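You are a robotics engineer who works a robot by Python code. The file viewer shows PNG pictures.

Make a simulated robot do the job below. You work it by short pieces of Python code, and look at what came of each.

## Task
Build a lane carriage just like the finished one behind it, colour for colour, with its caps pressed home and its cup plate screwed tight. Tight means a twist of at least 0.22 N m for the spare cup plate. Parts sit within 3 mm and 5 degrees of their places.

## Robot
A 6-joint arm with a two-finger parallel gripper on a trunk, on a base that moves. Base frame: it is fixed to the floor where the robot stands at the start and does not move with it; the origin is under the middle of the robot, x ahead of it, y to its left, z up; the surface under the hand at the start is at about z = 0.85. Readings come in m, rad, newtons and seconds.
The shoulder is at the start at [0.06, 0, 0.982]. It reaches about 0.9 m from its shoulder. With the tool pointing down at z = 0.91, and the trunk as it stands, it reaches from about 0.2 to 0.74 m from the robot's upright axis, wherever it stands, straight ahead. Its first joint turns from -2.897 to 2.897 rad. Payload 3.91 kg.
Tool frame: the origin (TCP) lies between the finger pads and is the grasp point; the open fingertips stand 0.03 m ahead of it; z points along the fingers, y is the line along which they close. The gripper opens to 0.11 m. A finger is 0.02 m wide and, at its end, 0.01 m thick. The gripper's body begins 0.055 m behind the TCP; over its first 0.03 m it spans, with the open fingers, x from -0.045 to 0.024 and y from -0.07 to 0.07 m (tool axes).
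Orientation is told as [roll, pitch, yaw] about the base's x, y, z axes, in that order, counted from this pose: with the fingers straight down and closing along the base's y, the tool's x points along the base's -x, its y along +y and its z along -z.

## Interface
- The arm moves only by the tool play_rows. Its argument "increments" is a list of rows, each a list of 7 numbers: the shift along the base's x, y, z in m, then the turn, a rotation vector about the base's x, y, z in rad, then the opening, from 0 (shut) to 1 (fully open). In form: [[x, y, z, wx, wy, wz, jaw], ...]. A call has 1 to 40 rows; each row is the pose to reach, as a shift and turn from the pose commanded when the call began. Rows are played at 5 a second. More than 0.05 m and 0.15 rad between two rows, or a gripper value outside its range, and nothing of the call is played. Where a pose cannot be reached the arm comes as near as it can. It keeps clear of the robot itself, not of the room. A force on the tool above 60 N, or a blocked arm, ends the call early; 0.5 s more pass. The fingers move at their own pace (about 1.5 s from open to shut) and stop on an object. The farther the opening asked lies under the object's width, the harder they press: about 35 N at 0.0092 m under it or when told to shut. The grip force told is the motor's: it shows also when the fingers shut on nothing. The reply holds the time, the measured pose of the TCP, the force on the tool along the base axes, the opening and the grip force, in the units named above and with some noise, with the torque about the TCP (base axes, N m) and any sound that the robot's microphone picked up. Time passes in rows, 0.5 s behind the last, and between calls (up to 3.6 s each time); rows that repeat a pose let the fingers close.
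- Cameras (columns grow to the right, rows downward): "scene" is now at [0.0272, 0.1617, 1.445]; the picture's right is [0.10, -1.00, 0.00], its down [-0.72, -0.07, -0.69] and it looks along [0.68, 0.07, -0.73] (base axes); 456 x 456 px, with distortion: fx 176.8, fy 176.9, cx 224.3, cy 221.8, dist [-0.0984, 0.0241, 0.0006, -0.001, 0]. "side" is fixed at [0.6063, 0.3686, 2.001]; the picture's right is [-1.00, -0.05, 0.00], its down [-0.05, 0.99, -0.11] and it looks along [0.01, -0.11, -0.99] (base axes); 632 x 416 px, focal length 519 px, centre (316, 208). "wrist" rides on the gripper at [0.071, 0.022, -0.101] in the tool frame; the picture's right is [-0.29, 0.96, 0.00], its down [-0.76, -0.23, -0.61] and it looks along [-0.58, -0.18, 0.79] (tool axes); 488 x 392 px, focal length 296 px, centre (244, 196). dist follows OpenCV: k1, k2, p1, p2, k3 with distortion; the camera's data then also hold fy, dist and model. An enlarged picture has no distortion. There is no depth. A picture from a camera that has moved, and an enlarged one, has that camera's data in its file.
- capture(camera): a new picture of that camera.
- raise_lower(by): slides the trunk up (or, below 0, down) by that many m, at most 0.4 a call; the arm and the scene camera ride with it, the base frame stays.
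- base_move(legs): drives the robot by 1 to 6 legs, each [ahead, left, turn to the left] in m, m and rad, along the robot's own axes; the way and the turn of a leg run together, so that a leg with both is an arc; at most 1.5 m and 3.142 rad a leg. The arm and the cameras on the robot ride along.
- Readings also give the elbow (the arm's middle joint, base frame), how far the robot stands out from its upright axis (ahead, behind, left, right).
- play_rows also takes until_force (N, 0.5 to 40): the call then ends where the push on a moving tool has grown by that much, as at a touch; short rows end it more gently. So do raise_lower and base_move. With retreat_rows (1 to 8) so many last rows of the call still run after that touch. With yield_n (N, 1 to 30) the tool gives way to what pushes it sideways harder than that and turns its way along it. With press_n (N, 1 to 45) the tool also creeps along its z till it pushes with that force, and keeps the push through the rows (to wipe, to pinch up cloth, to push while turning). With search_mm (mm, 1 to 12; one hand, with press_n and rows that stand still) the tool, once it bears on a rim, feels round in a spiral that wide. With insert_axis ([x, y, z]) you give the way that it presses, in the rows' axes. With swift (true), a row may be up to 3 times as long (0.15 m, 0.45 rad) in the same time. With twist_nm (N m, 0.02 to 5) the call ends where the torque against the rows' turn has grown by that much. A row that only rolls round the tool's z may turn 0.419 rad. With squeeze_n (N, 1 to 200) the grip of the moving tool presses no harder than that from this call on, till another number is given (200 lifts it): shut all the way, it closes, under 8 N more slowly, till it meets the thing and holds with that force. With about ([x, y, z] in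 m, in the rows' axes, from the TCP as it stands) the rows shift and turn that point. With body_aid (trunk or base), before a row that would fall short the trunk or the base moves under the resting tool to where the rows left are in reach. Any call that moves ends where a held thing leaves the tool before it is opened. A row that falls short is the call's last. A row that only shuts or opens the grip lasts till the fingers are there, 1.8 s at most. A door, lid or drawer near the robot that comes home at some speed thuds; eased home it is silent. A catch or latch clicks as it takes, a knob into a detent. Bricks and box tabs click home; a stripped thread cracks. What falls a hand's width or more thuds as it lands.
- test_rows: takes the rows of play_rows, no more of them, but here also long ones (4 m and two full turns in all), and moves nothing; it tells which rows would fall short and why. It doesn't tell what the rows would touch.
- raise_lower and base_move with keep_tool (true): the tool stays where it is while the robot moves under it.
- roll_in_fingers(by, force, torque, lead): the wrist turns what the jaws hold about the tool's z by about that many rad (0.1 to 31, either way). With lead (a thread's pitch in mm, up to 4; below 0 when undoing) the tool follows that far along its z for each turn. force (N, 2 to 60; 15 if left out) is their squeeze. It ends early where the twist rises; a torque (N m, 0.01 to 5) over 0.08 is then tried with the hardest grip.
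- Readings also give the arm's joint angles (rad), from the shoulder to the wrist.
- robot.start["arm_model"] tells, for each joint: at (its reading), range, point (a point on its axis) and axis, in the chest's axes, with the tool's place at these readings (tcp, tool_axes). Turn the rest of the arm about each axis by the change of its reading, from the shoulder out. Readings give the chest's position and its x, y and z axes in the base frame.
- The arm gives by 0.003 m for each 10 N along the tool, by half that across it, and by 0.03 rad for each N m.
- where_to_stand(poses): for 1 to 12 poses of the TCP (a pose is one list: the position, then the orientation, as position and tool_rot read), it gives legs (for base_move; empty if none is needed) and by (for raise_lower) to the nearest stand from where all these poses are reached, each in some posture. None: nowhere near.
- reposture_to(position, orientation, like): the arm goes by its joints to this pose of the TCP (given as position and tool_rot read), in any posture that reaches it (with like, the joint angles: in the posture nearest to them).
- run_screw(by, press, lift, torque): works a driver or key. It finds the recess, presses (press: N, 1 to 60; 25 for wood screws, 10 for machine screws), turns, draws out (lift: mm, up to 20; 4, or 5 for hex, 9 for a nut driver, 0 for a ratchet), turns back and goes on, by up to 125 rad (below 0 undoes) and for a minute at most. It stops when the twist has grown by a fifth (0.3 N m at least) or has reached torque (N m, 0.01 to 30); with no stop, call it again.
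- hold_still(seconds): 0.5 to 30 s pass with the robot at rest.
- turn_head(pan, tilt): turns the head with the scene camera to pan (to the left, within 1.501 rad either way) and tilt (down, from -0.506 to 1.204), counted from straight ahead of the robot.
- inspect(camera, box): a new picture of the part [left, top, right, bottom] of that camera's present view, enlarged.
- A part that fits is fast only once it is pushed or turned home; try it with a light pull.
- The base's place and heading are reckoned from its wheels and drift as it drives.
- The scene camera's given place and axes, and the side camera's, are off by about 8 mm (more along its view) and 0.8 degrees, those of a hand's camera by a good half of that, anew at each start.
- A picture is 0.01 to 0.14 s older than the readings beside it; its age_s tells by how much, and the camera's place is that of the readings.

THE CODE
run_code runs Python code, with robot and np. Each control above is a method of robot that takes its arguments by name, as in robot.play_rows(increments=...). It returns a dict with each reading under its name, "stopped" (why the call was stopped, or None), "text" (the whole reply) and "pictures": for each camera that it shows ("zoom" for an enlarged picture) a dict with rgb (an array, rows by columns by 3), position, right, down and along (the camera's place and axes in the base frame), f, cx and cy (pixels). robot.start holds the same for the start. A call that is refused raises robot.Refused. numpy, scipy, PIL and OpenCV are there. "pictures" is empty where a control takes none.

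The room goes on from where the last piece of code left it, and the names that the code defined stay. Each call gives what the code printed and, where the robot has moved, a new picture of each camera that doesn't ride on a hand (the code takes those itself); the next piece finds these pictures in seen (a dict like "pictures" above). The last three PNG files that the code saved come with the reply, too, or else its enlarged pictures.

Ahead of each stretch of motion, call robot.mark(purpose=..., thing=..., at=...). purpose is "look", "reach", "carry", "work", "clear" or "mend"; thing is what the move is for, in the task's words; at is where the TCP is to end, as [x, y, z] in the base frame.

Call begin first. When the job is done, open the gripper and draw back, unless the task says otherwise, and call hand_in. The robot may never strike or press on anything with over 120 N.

Request:
begin()

```text
The code runs in /workdir/runs/start0.
time_s: 0.0
position: [0.412, -0.0089, 1.195]
tool_rot: [0.0, 0.0, -0.002]
wrist_force: [0.2, -0.2, -0.5]
moment: [0.01, 0.01, -0.02]
width: 0.1102
gripper_force: 0.1
joint angles: [0.028, 0.134, 0.0, 1.189, 0.0, 1.819, -0.028]
elbow: [0.0782, -0.0018, 1.3452]
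trunk travel left (down, up): [-0.422, 0.168]
robot x, y, heading: [0.0008, 0.0021, -0.002]
stands out: [0.457, 0.296, 0.296, 0.296]
chest position: [0.0007, 0.0004, 0.9808]
chest axes: [[1.0, 0.0, -0.0003], [0.0, 1.0, -0.0004], [0.0003, 0.0004, 1.0]]
head pan, tilt: [0.096, 0.813]
at 0 s; pictures: scene, side
```

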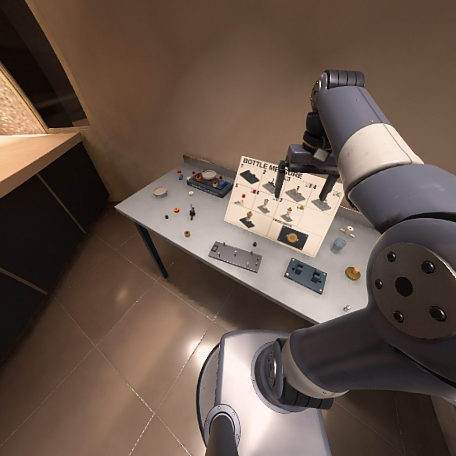

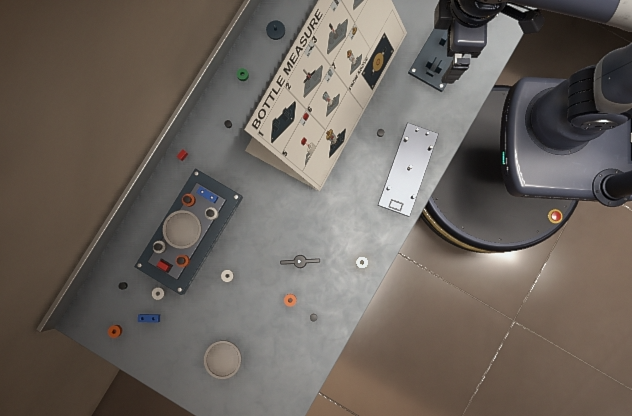

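```python
from PIL import Image
import cv2, json
print(robot.start.keys())
print(robot.start['arm_model'])
for k,v in robot.start['pictures'].items():
    print(k,{a:b for a,b in v.items() if a!='rgb'})
def save(p,name,scale=1):
    im=Image.fromarray(p['rgb'] if isinstance(p,dict) else p)
    if scale!=1: im=im.resize((int(im.width*scale),int(im.height*scale)),Image.LANCZOS)
    im.save(name)
def zoom(cam,box,name=None,scale=1):
    r=robot.inspect(camera=cam,box=box)
    p=r['pictures']['zoom']
    if name: save(p,name,scale)
    return p
z1=zoom('side',[120,160,270,310],'a.png')
print(z1['rgb'].shape,{a:b for a,b in z1.items() if a!='rgb'})
z2=zoom('side',[340,110,470,230],'b.png')
z3=zoom('side',[90,230,390,400],'c.png')
```

```text
dict_keys(['stopped', 'text', 'time_s', 'position', 'tool_rot', 'wrist_force', 'moment', 'width', 'gripper_force', 'joint angles', 'elbow', 'trunk travel left (down, up)', 'robot x, y, heading', 'stands out', 'chest position', 'chest axes', 'head pan, tilt', 'pictures', 'arm_model'])
{'at': [0.0281, 0.13422, 0.0, 1.18874, 0.0, 1.81863, -0.0281], 'range': [[-2.86234, 2.86234], [-1.46608, 2.05949], [0.0, 0.0], [0.03491, 2.6529], [-2.86234, 2.86234], [-2.00713, 2.00713], [-3.00197, 3.00197]], 'point': [[0.0597, -0.0004, -0.1655], [0.0597, -0.0004, 0.0002], [0.0743, -0.0009, 0.1084], [0.0785, -0.0011, 0.3649], [0.1901, -0.0043, 0.3623], [0.4115, -0.0105, 0.4184], [0.4115, -0.0105, 0.3484]], 'axis': [[0.0003, 0.0004, -1.0], [0.0281, 0.9996, 0.0004], [0.0, 0.0, 0.0], [0.0281, 0.9996, 0.0004], [0.969, -0.0274, 0.2456], [0.0282, 0.9996, 0.0004], [0.0004, 0.0004, -1.0]], 'slides': [False, False, False, False, False, False, False], 'tcp': [0.4116, -0.0104, 0.2134], 'tool_axes': [[-1.0, 0.0, -0.0004], [0.0, 1.0, 0.0004], [0.0004, 0.0004, -1.0]]}
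scene {'position': array([0.0272, 0.1617, 1.445 ]), 'right': array([ 9.520e-02, -9.955e-01,  4.000e-04]), 'down': array([-0.7239, -0.0695, -0.6864]), 'along': array([ 0.6833,  0.065 , -0.7273]), 'f': 176.8, 'cx': 224.3, 'cy': 221.8, 'fy': 176.9, 'dist': array([-0.0984,  0.0241,  0.0006, -0.001 ,  0.    ]), 'model': 'radial', 'age_s': 0.039}
wrist {'position': array([0.3415, 0.0141, 1.2953]), 'right': array([ 2.897e-01,  9.571e-01, -3.000e-04]), 'down': array([ 0.7595, -0.2297,  0.6086]), 'along': array([ 0.5824, -0.1766, -0.7935]), 'f': 296.3, 'cx': 244.0, 'cy': 196.0, 'age_s': 0.051}
side {'position': array([0.6063, 0.3686, 2.001 ]), 'right': array([-0.9986, -0.0527,  0.    ]), 'down': array([-0.0523,  0.9927, -0.1084]), 'along': array([ 0.0057, -0.1083, -0.9941]), 'f': 519.2, 'cx': 316.0, 'cy': 208.0, 'age_s': 0.024}
(416, 632, 3) {'position': array([0.6063, 0.3686, 2.001 ]), 'right': array([-0.9986, -0.0527,  0.    ]), 'down': array([-0.0523,  0.9927, -0.1084]), 'along': array([ 0.0057, -0.1083, -0.9941]), 'f': 1440.0, 'cx': 651.6, 'cy': 133.1, 'age_s': 0.024}
at 0 s; pictures: a.png, b.png, c.png
```

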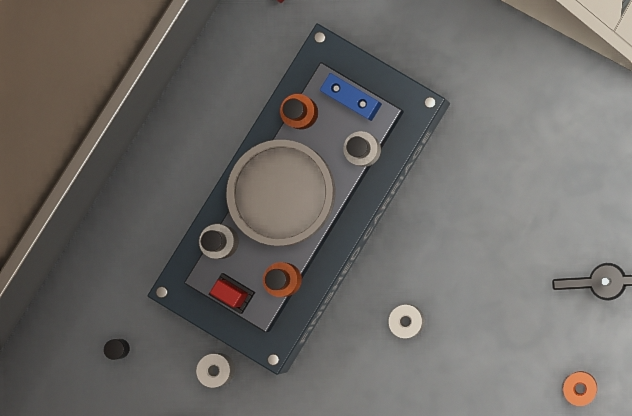

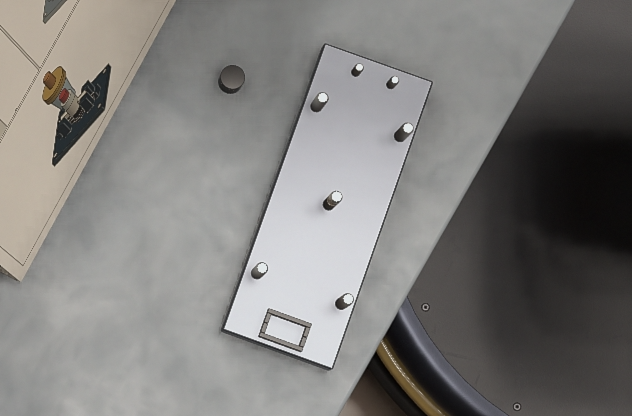

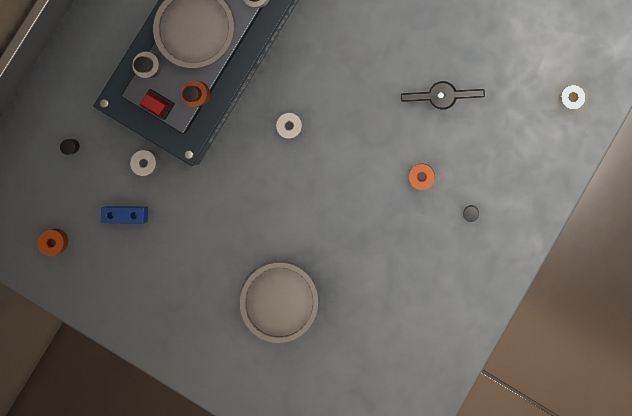

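```python
z1=zoom('scene',[180,160,240,205],'a.png',2)
z2=zoom('scene',[200,230,275,280],'b.png',2)
z3=zoom('scene',[140,160,220,245],'c.png',2)
```

```text
at 0 s; pictures: a.png, b.png, c.png
```

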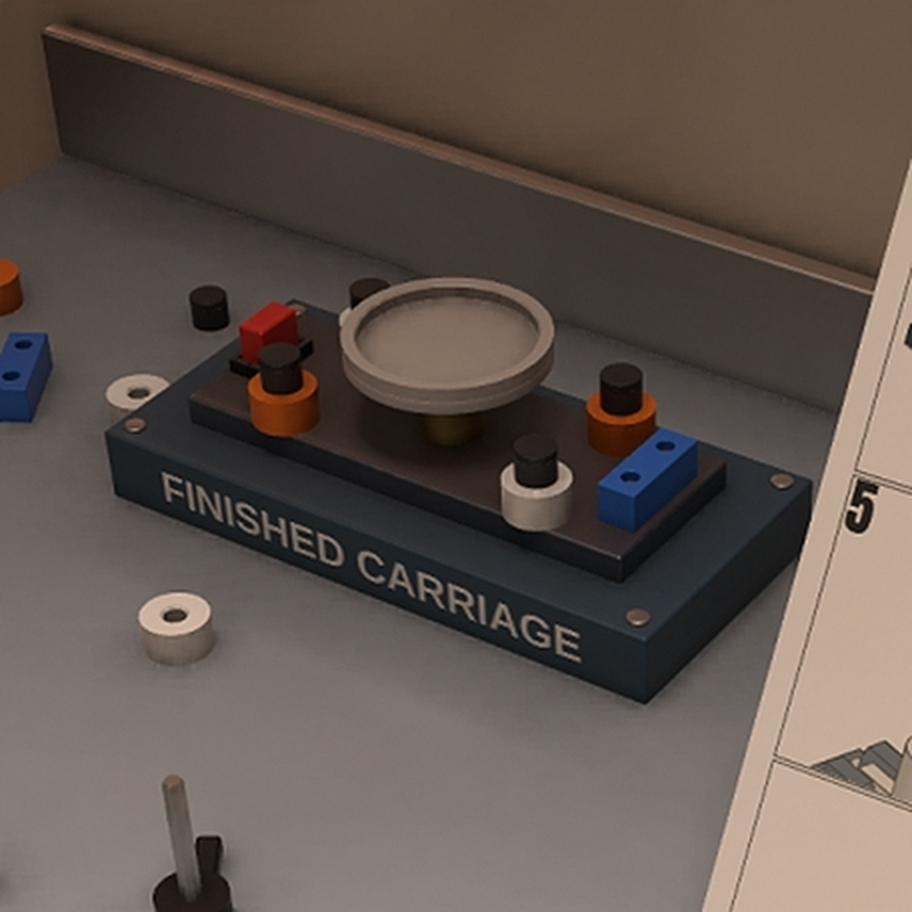

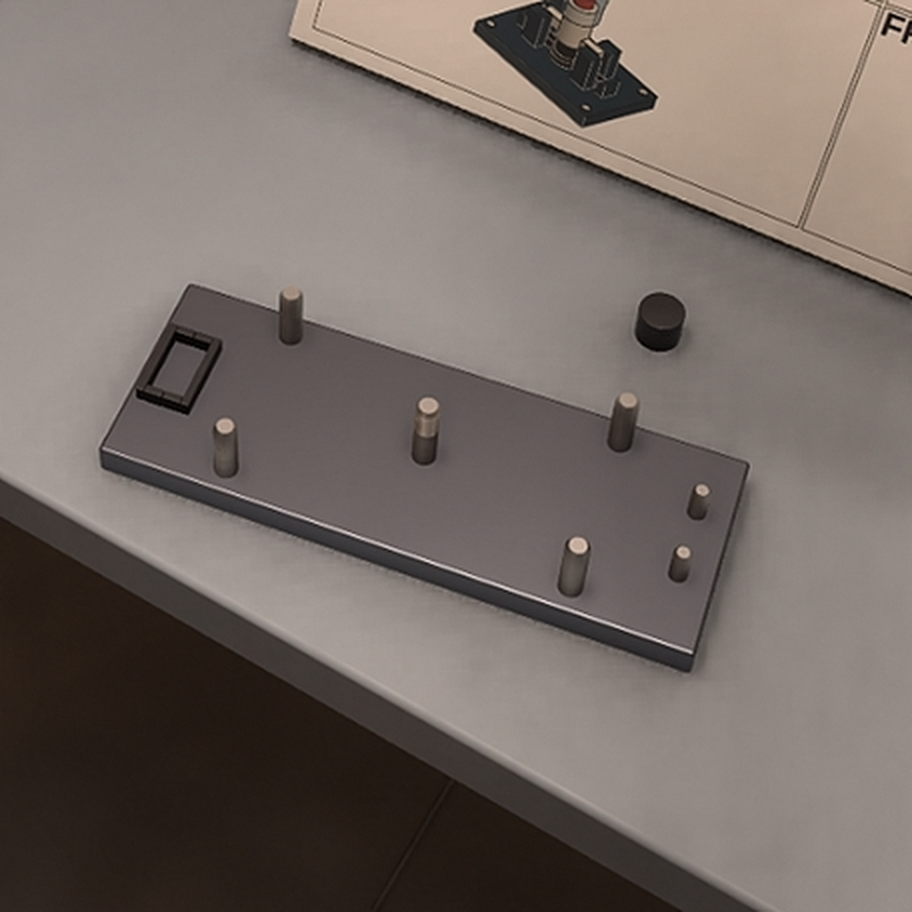

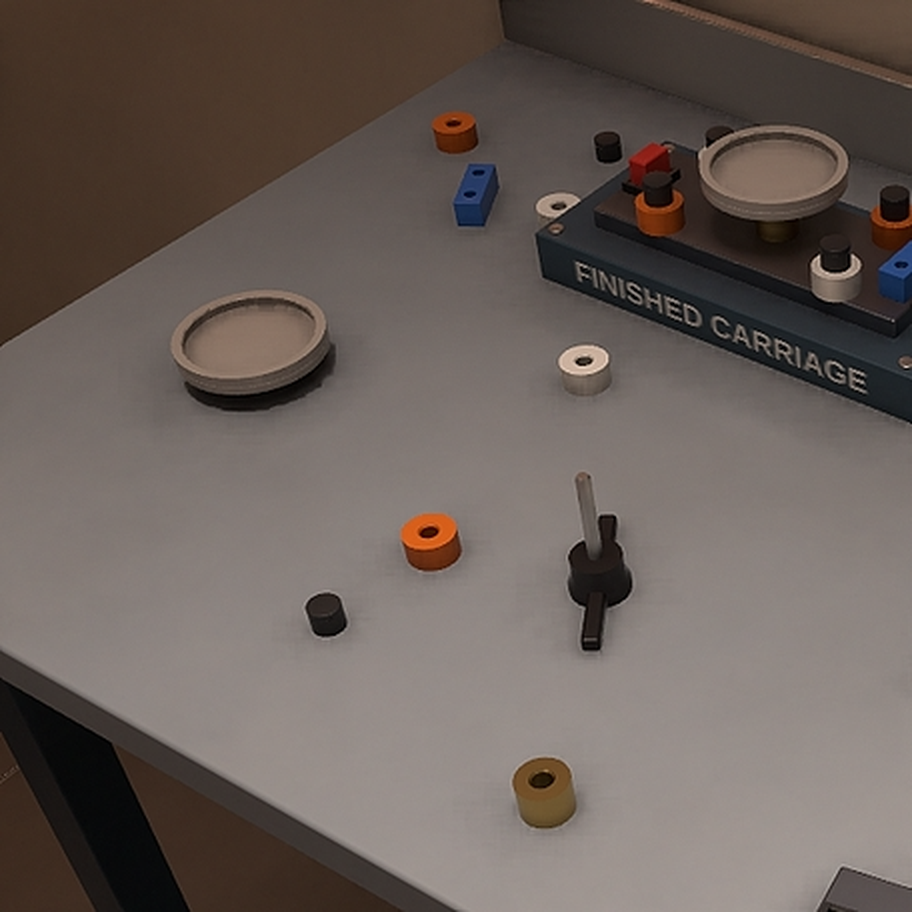

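```python
z1=zoom('side',[160,0,340,180],'a.png',1.5)
z2=zoom('scene',[215,145,370,320],'b.png',2)
save(robot.start['pictures']['wrist'],'c.png',2)
```

```text
at 0 s; pictures: a.png, b.png, c.png
```

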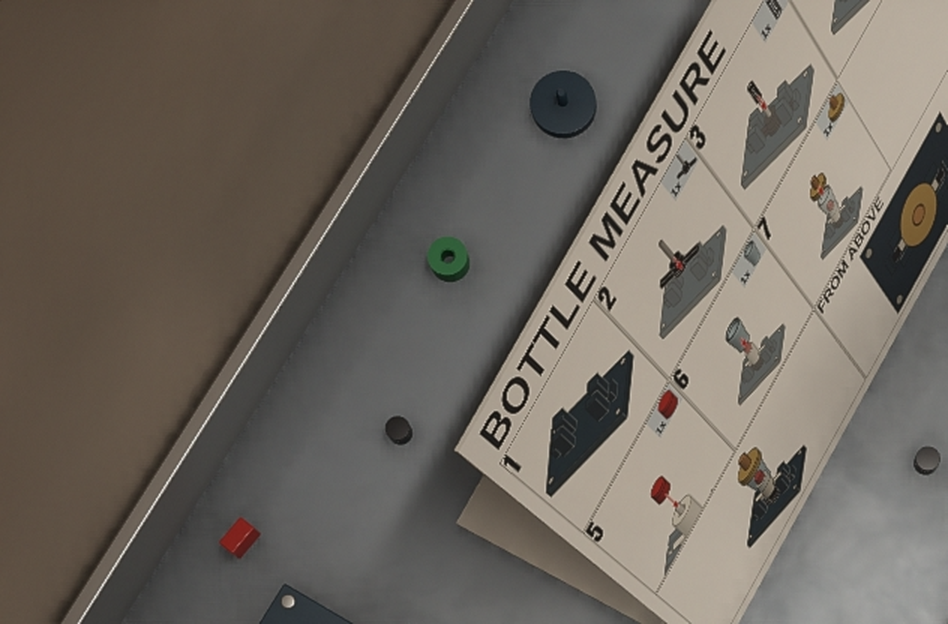

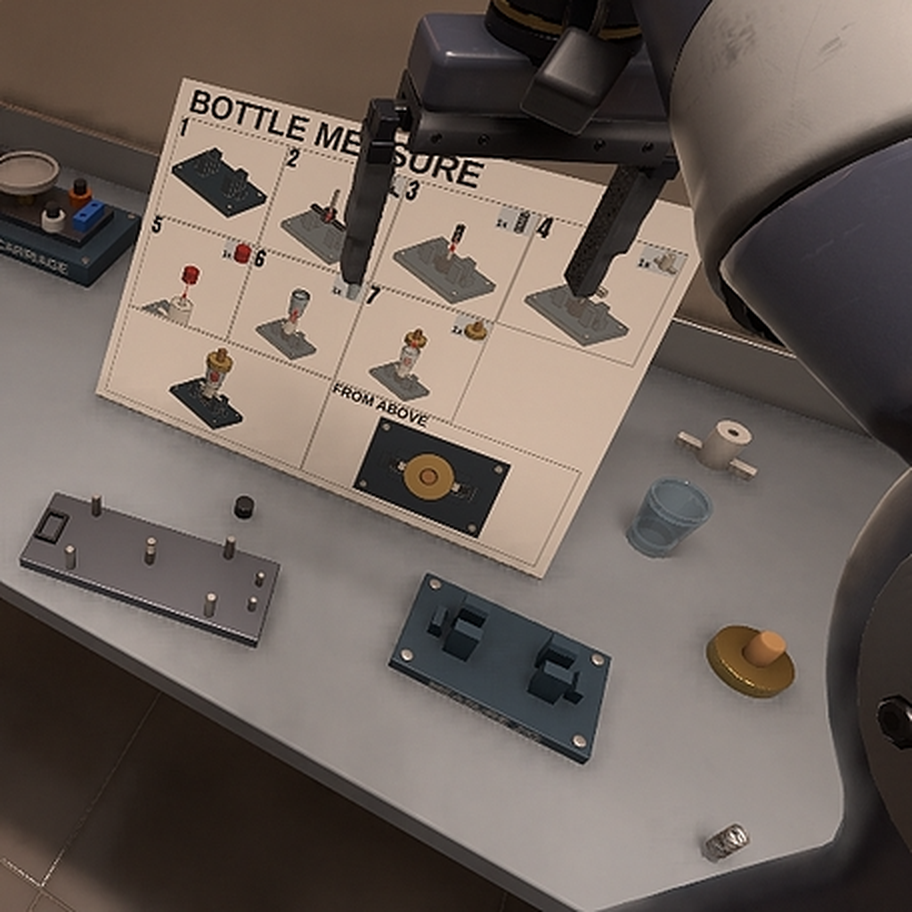

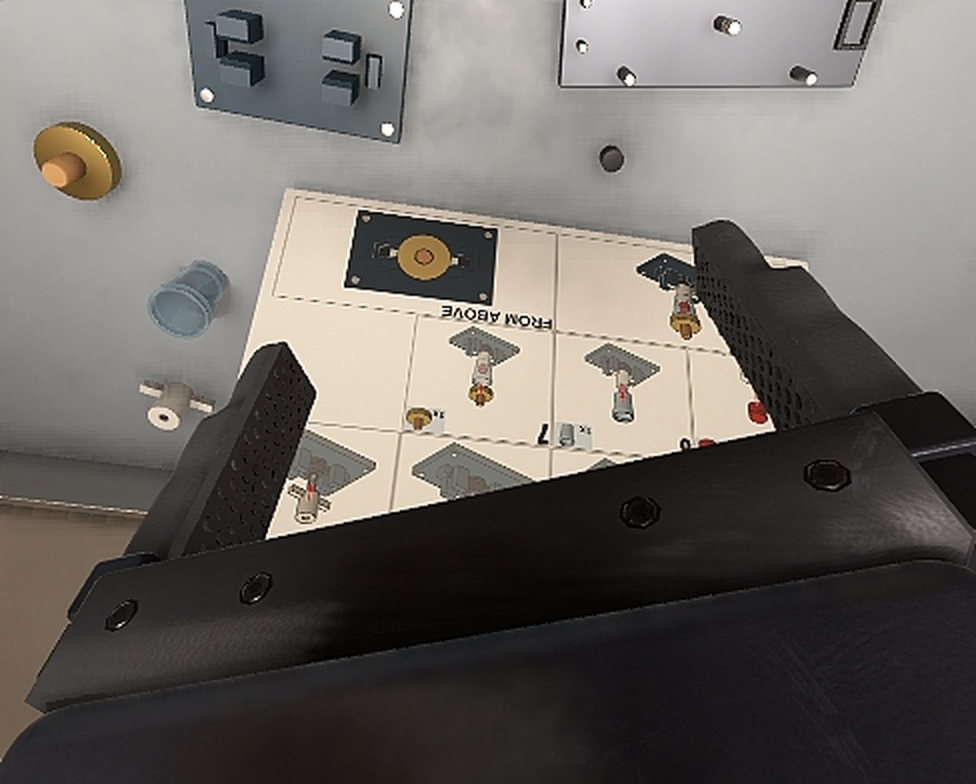

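```python
z1=zoom('scene',[190,168,230,196],'a.png',2)
z2=zoom('side',[135,180,235,290],'b.png',2)
z3=zoom('side',[365,115,450,222],'c.png',2)
print(z1['f'],z2['f'],z3['f'])
```

```text
1993.2 1963.6 2018.7
at 0 s; pictures: a.png, b.png, c.png
```

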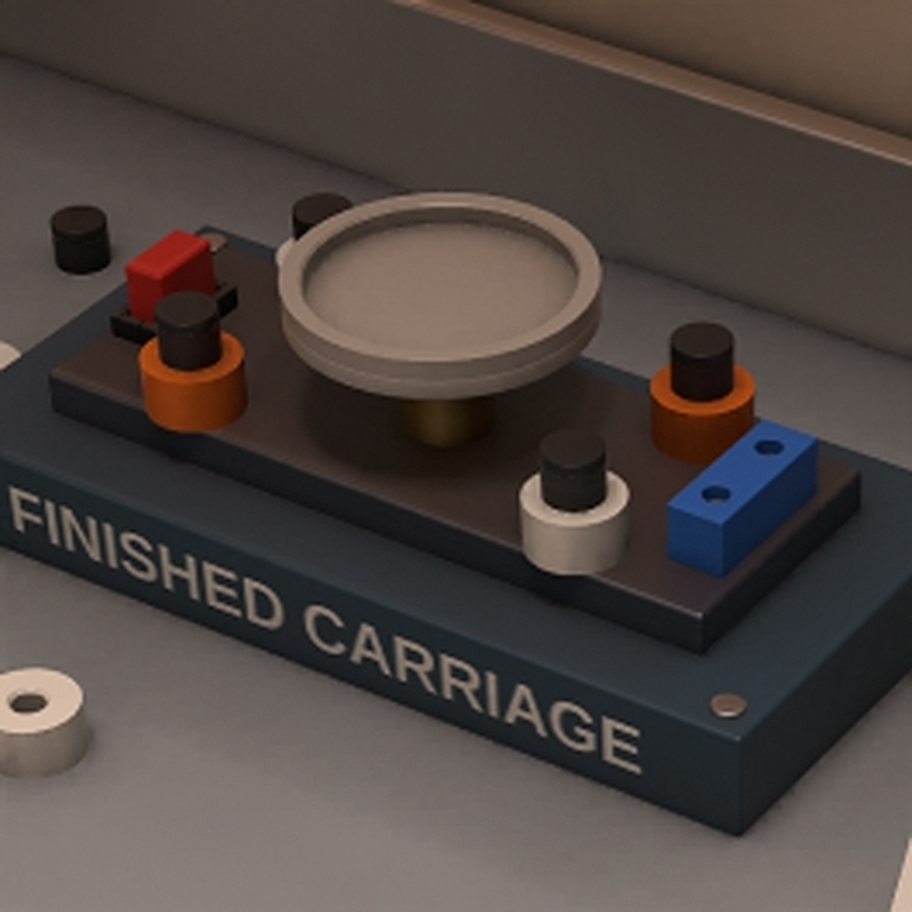

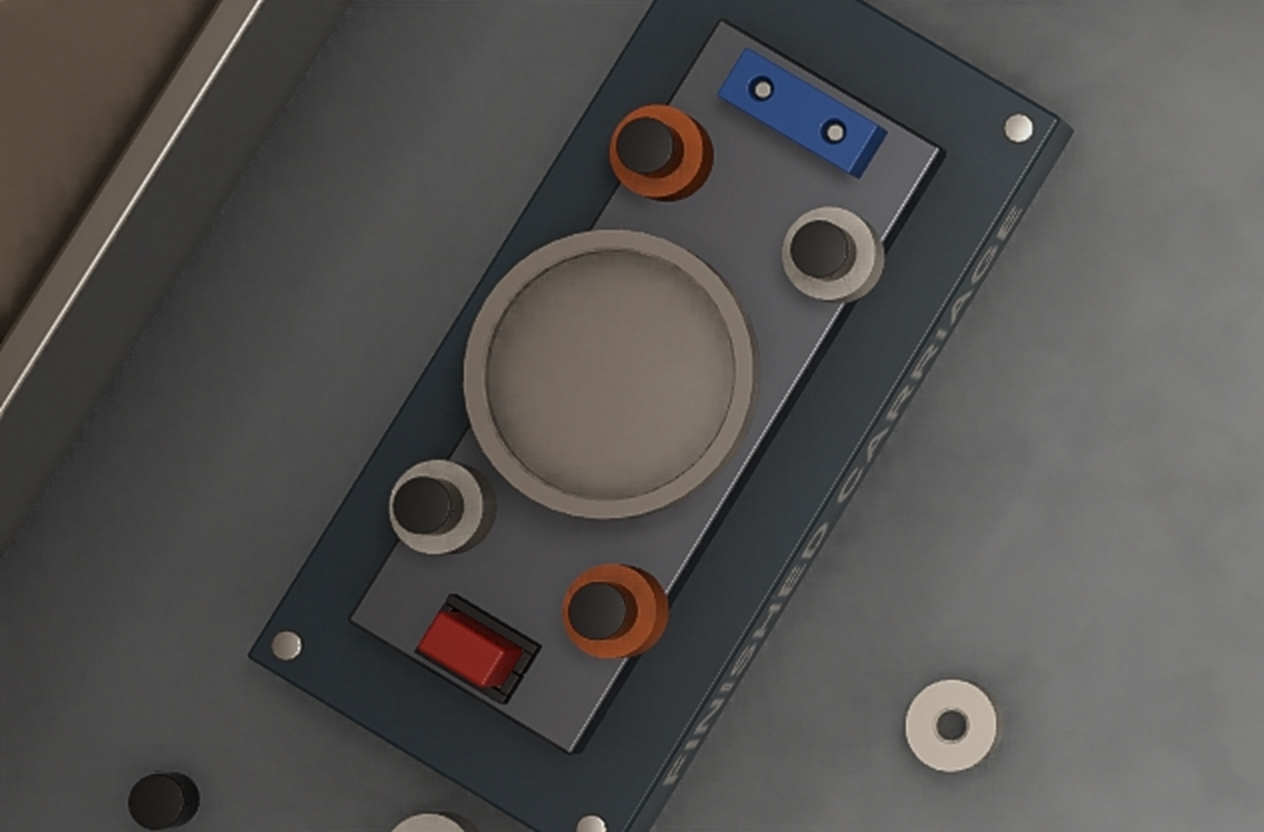

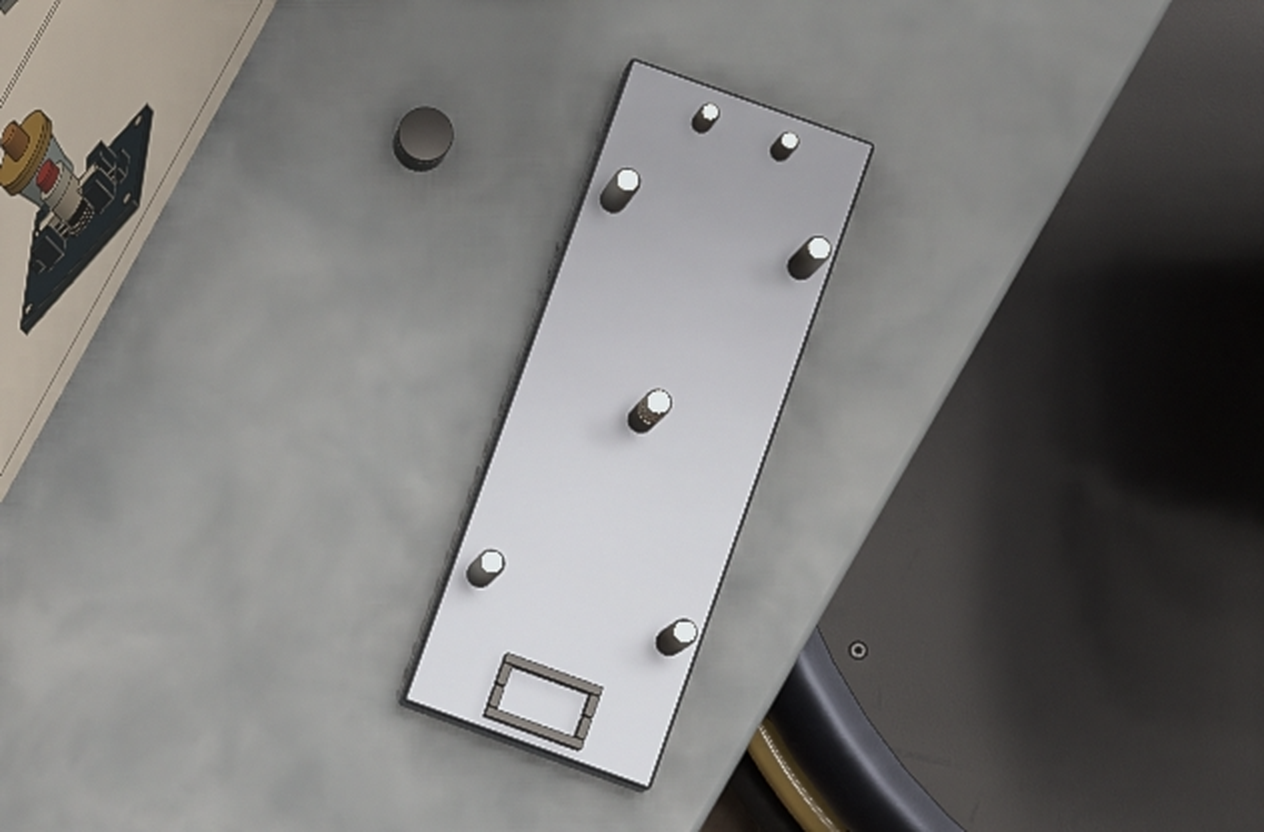

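```python
def ray(p,u,v):
    d=p['along']+p['right']*(u-p['cx'])/p['f']+p['down']*(v-p['cy'])/p.get('fy',p['f'])
    return np.array(p['position']),d/np.linalg.norm(d)
def onz(p,u,v,z):
    o,d=ray(p,u,v); return o+d*(z-o[2])/d[2]
def proj(p,X):
    d=np.array(X)-p['position']; z=d@p['along']
    return np.stack([p['cx']+p['f']*(d@p['right'])/z,p['cy']+p.get('fy',p['f'])*(d@p['down'])/z],-1)
S=robot.start['pictures']['side']
pts=dict(cap1=(380,132),cap2=(313,317),cap3=(123,286),cap4=(228,124),spacer=(362,262),cup=(222,359),blue=(149,318),red=(182,155),or1=(290,300),or2=(114,331),wh1=(227,276),wh2=(157,294),stud=(409,168),plunger=(299,261),green=(243,74),model=(181,229))
for k,v in pts.items(): print(k,onz(S,*v,0.862).round(3))
for k,v in dict(e1=(305,415),e2=(422,210),e3=(520,40),c=(50,330),c2=(200,412),b1=(255,0)).items(): print(k,onz(S,*v,0.85).round(3))
for k,v in dict(board_bl=(319,190),board_back=(246,151)).items(): print(k,onz(S,*v,0.85).round(3))
z1=zoom('scene',[146,180,178,204],'a.png',2)
z2=zoom('side',[95,265,195,345],'b.png',2)
z3=zoom('side',[160,100,270,190],'c.png',2)
```

```text
cap1 [0.479 0.066 0.862]
cap2 [0.607 0.481 0.862]
cap3 [1.022 0.437 0.862]
cap4 [0.82  0.065 0.862]
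spacer [0.506 0.358 0.862]
cup [0.797 0.58  0.862]
blue [0.96  0.502 0.862]
red [0.918 0.141 0.862]
or1 [0.659 0.448 0.862]
or2 [1.033 0.533 0.862]
wh1 [0.798 0.403 0.862]
wh2 [0.947 0.45  0.862]
stud [0.411 0.144 0.862]
plunger [0.644 0.363 0.862]
green [ 0.794 -0.052  0.862]
model [0.907 0.306 0.862]
e1 [0.613 0.689 0.85 ]
e2 [0.377 0.235 0.85 ]
e3 [ 0.163 -0.172  0.85 ]
c [1.176 0.54  0.85 ]
c2 [0.838 0.694 0.85 ]
b1 [ 0.781 -0.237  0.85 ]
board_bl [0.608 0.202 0.85 ]
board_back [0.777 0.122 0.85 ]
at 0 s; pictures: a.png, b.png, c.png
```

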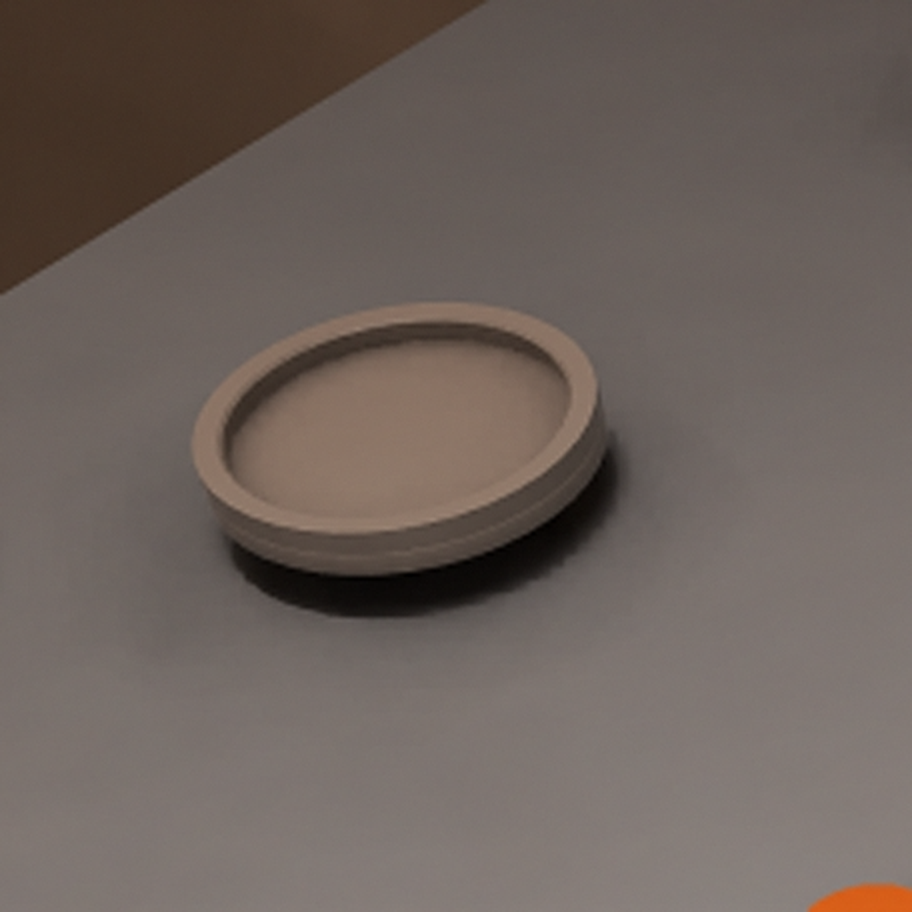

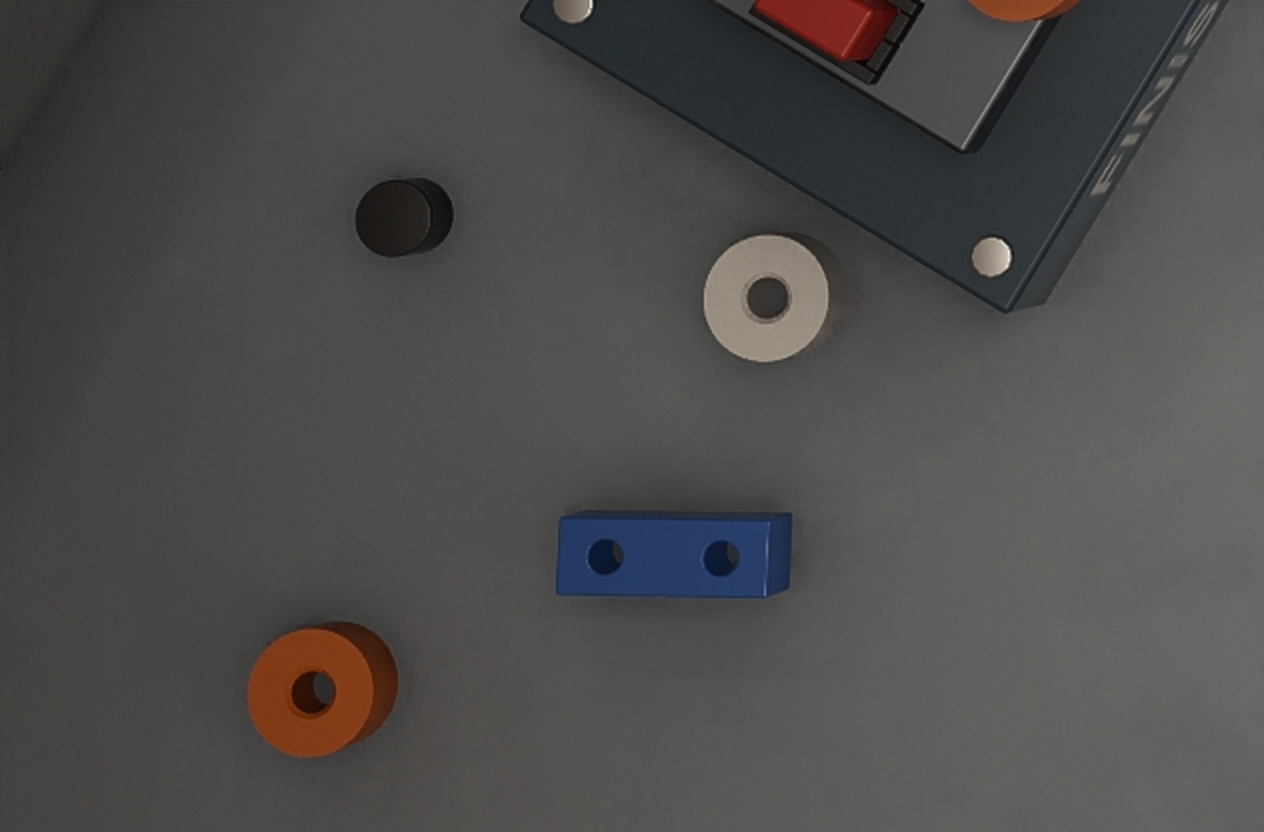

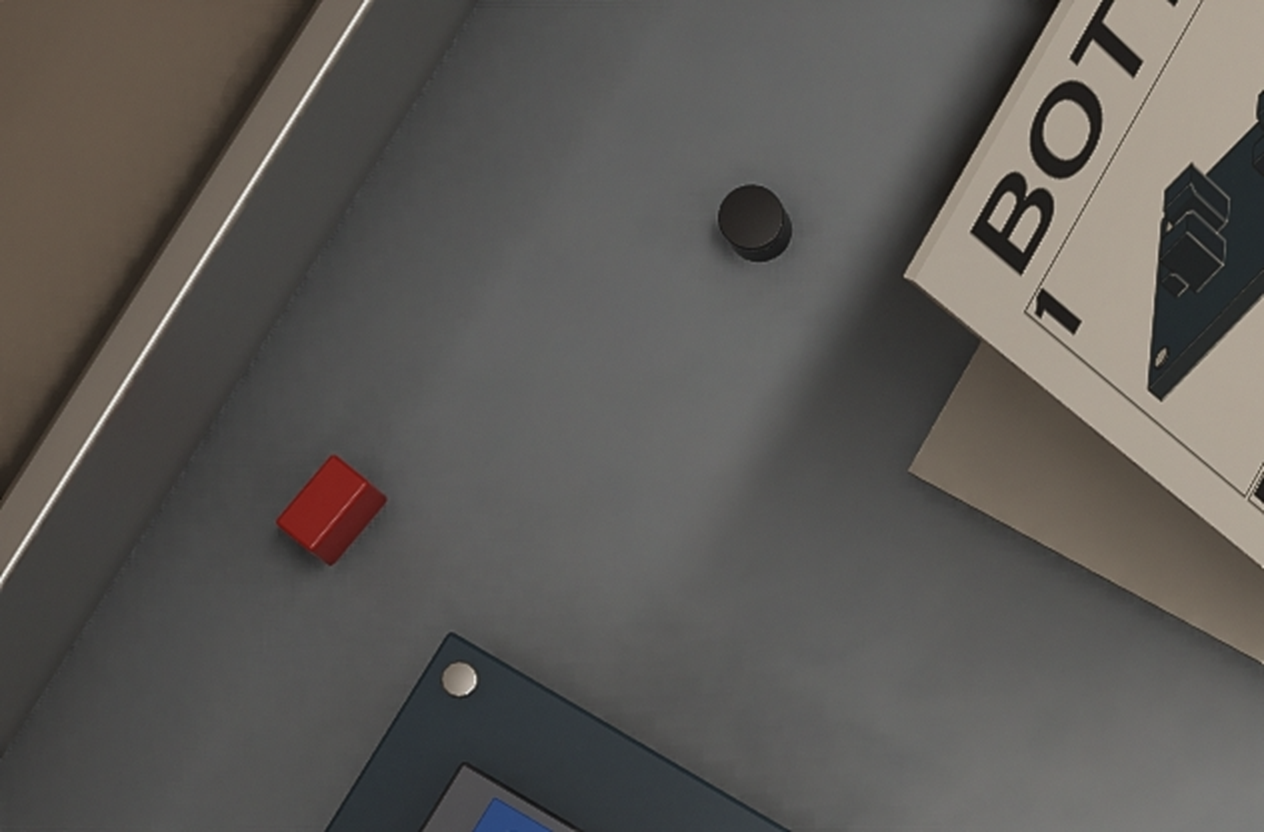

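```python
def tri(obs):
    A=np.zeros((3,3));b=np.zeros(3)
    for p,u,v in obs:
        o,d=ray(p,u,v);M=np.eye(3)-np.outer(d,d);A+=M;b+=M@o
    X=np.linalg.solve(A,b)
    res=[np.linalg.norm(np.cross(X-ray(p,u,v)[0],ray(p,u,v)[1])) for p,u,v in obs]
    return X,np.round(res,4)
st={}
st['sc_board']=zoom('scene',[200,140,290,230],'a.png',2)
st['sd_board']=zoom('side',[220,100,350,200],'b.png',2)
st['sc_leg']=zoom('scene',[100,185,220,305],'c.png',2)
st['sc_base']=zoom('scene',[200,230,275,280])
st['sd_base']=zoom('side',[365,115,450,222])
st['sc_model']=zoom('scene',[180,160,240,205])
st['sd_model']=zoom('side',[135,180,235,290])
st['sc_parts']=zoom('scene',[140,160,220,245])
st['wr_base']=zoom('wrist',[270,0,450,100])
poses=[list(onz(S,*pts[k],0.862)[:2])+[0.885,0,0,-0.48] for k in ['cap1','cap2','cap3','cap4','spacer','cup','blue','red','or2','wh2','stud']]
print(robot.where_to_stand(poses=poses))
```

```text
{'stopped': None, 'text': 'legs: [[0.45, 0.45, 0.0], [0.0, 0.0, -0.262]]\nby: -0.2', 'legs': [[0.45, 0.45, 0.0], [0.0, 0.0, -0.262]], 'by': -0.2, 'pictures': {}}
at 0 s; pictures: scene, side, a.png, b.png, c.png
```

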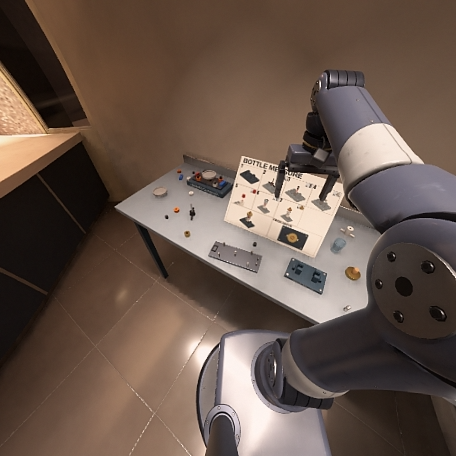

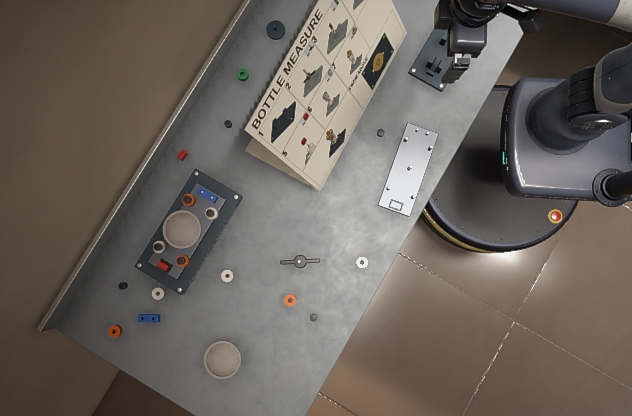

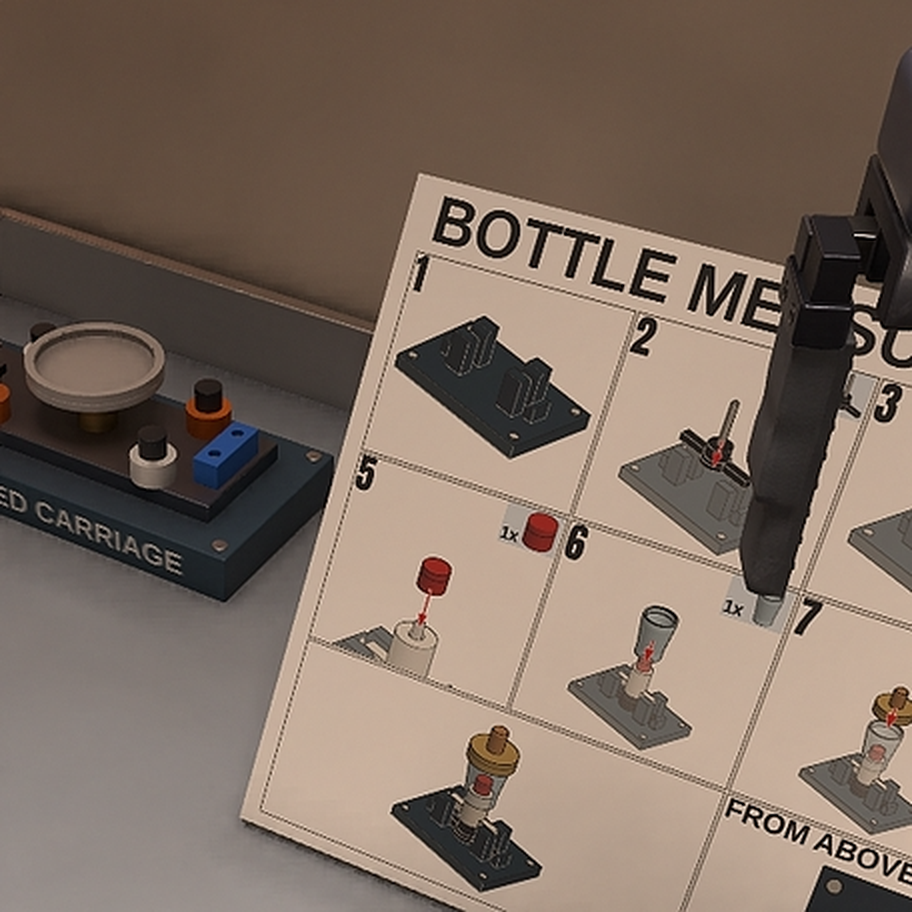

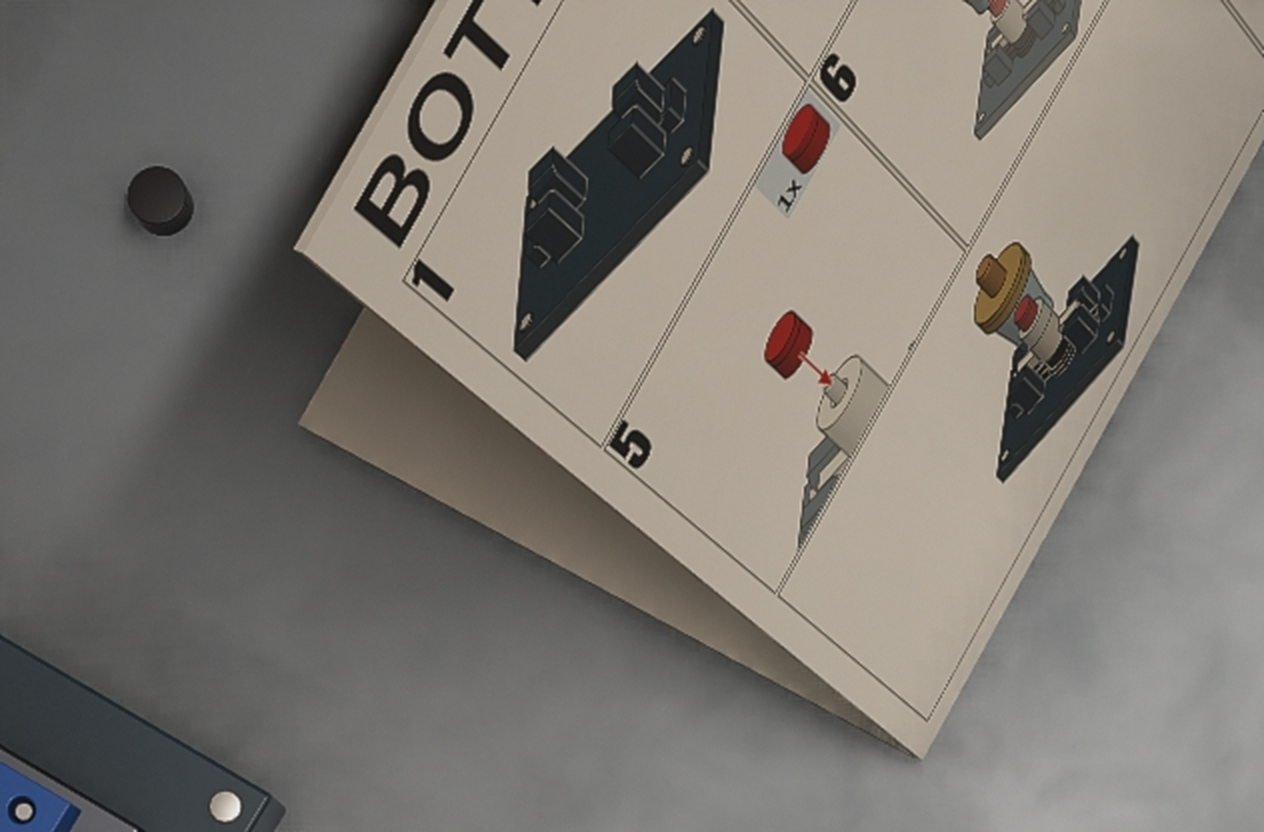

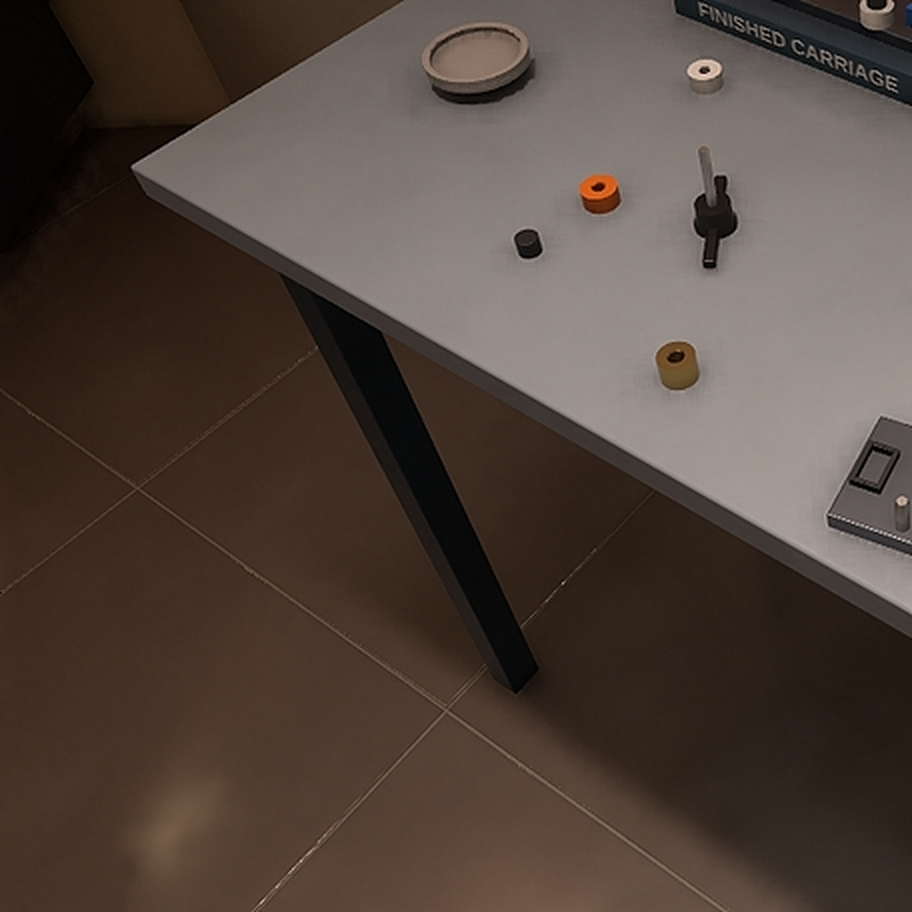

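```python
TH=-0.481
A_=np.array([np.cos(TH),np.sin(TH)]);B_=np.array([-np.sin(TH),np.cos(TH)])
def ab(X): X=np.array(X); return np.r_[X[:2]@A_,X[:2]@B_,X[2:]].round(3)
def xy(a,b): return a*A_+b*B_
X,r=tri([(st['sc_board'],419/2,175/2),(st['sd_board'],296/2,249/2)]);print('board top',X,ab(X),r)
X,r=tri([(st['sc_board'],242/2,820/2),(st['sd_board'],922/2,758/2)]);print('board bl',X,ab(X),r)
print('back',ab(onz(st['sd_board'],150,212,0.85)))
print('leg',ab(onz(st['sc_leg'],516/2,694/2,0)),ab(onz(st['sc_leg'],539/2,670/2,0)), 'corner',ab(onz(st['sc_leg'],131/2,166/2,0.85)))
sc=[(291,294),(225,425),(428,405),(627,400),(578,545),(702,490),(683,551)]
sd=[(491,561),(683,630),(658,401),(627,180),(818,247),(709,112),(789,140)]
for a,b in zip(sc,sd):
    X,r=tri([(st['sc_base'],a[0]/2,a[1]/2),(st['sd_base'],b[0]/2,b[1]/2)]);print(X.round(4),r)
save(st['wr_base'],'a.png',2)
z=zoom('side',[470,50,632,260],'b.png',2)
z2=zoom('scene',[180,300,336,456],'c.png',2)
```

```text
board top [0.74387268 0.14661215 1.10094602] [0.592 0.474 1.101] [0.0082 0.0082]
board bl [0.60464078 0.21028524 0.84023732] [0.439 0.466 0.84 ] [0.007 0.007]
back [0.634 0.469 0.85 ]
leg [0.237 0.954 0.   ] [0.274 0.953 0.   ] corner [0.198 1.004 0.85 ]
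[0.4534 0.1973 0.8755] [0.0058 0.0058]
[0.399  0.2136 0.8768] [0.0052 0.0052]
[0.4093 0.1499 0.8815] [0.0053 0.0053]
[0.4199 0.0863 0.8777] [0.0055 0.0055]
[0.3653 0.1024 0.8785] [0.005 0.005]
[0.3955 0.0622 0.867 ] [0.0053 0.0053]
[0.3725 0.0692 0.8681] [0.005 0.005]
at 0 s; pictures: a.png, b.png, c.png
```

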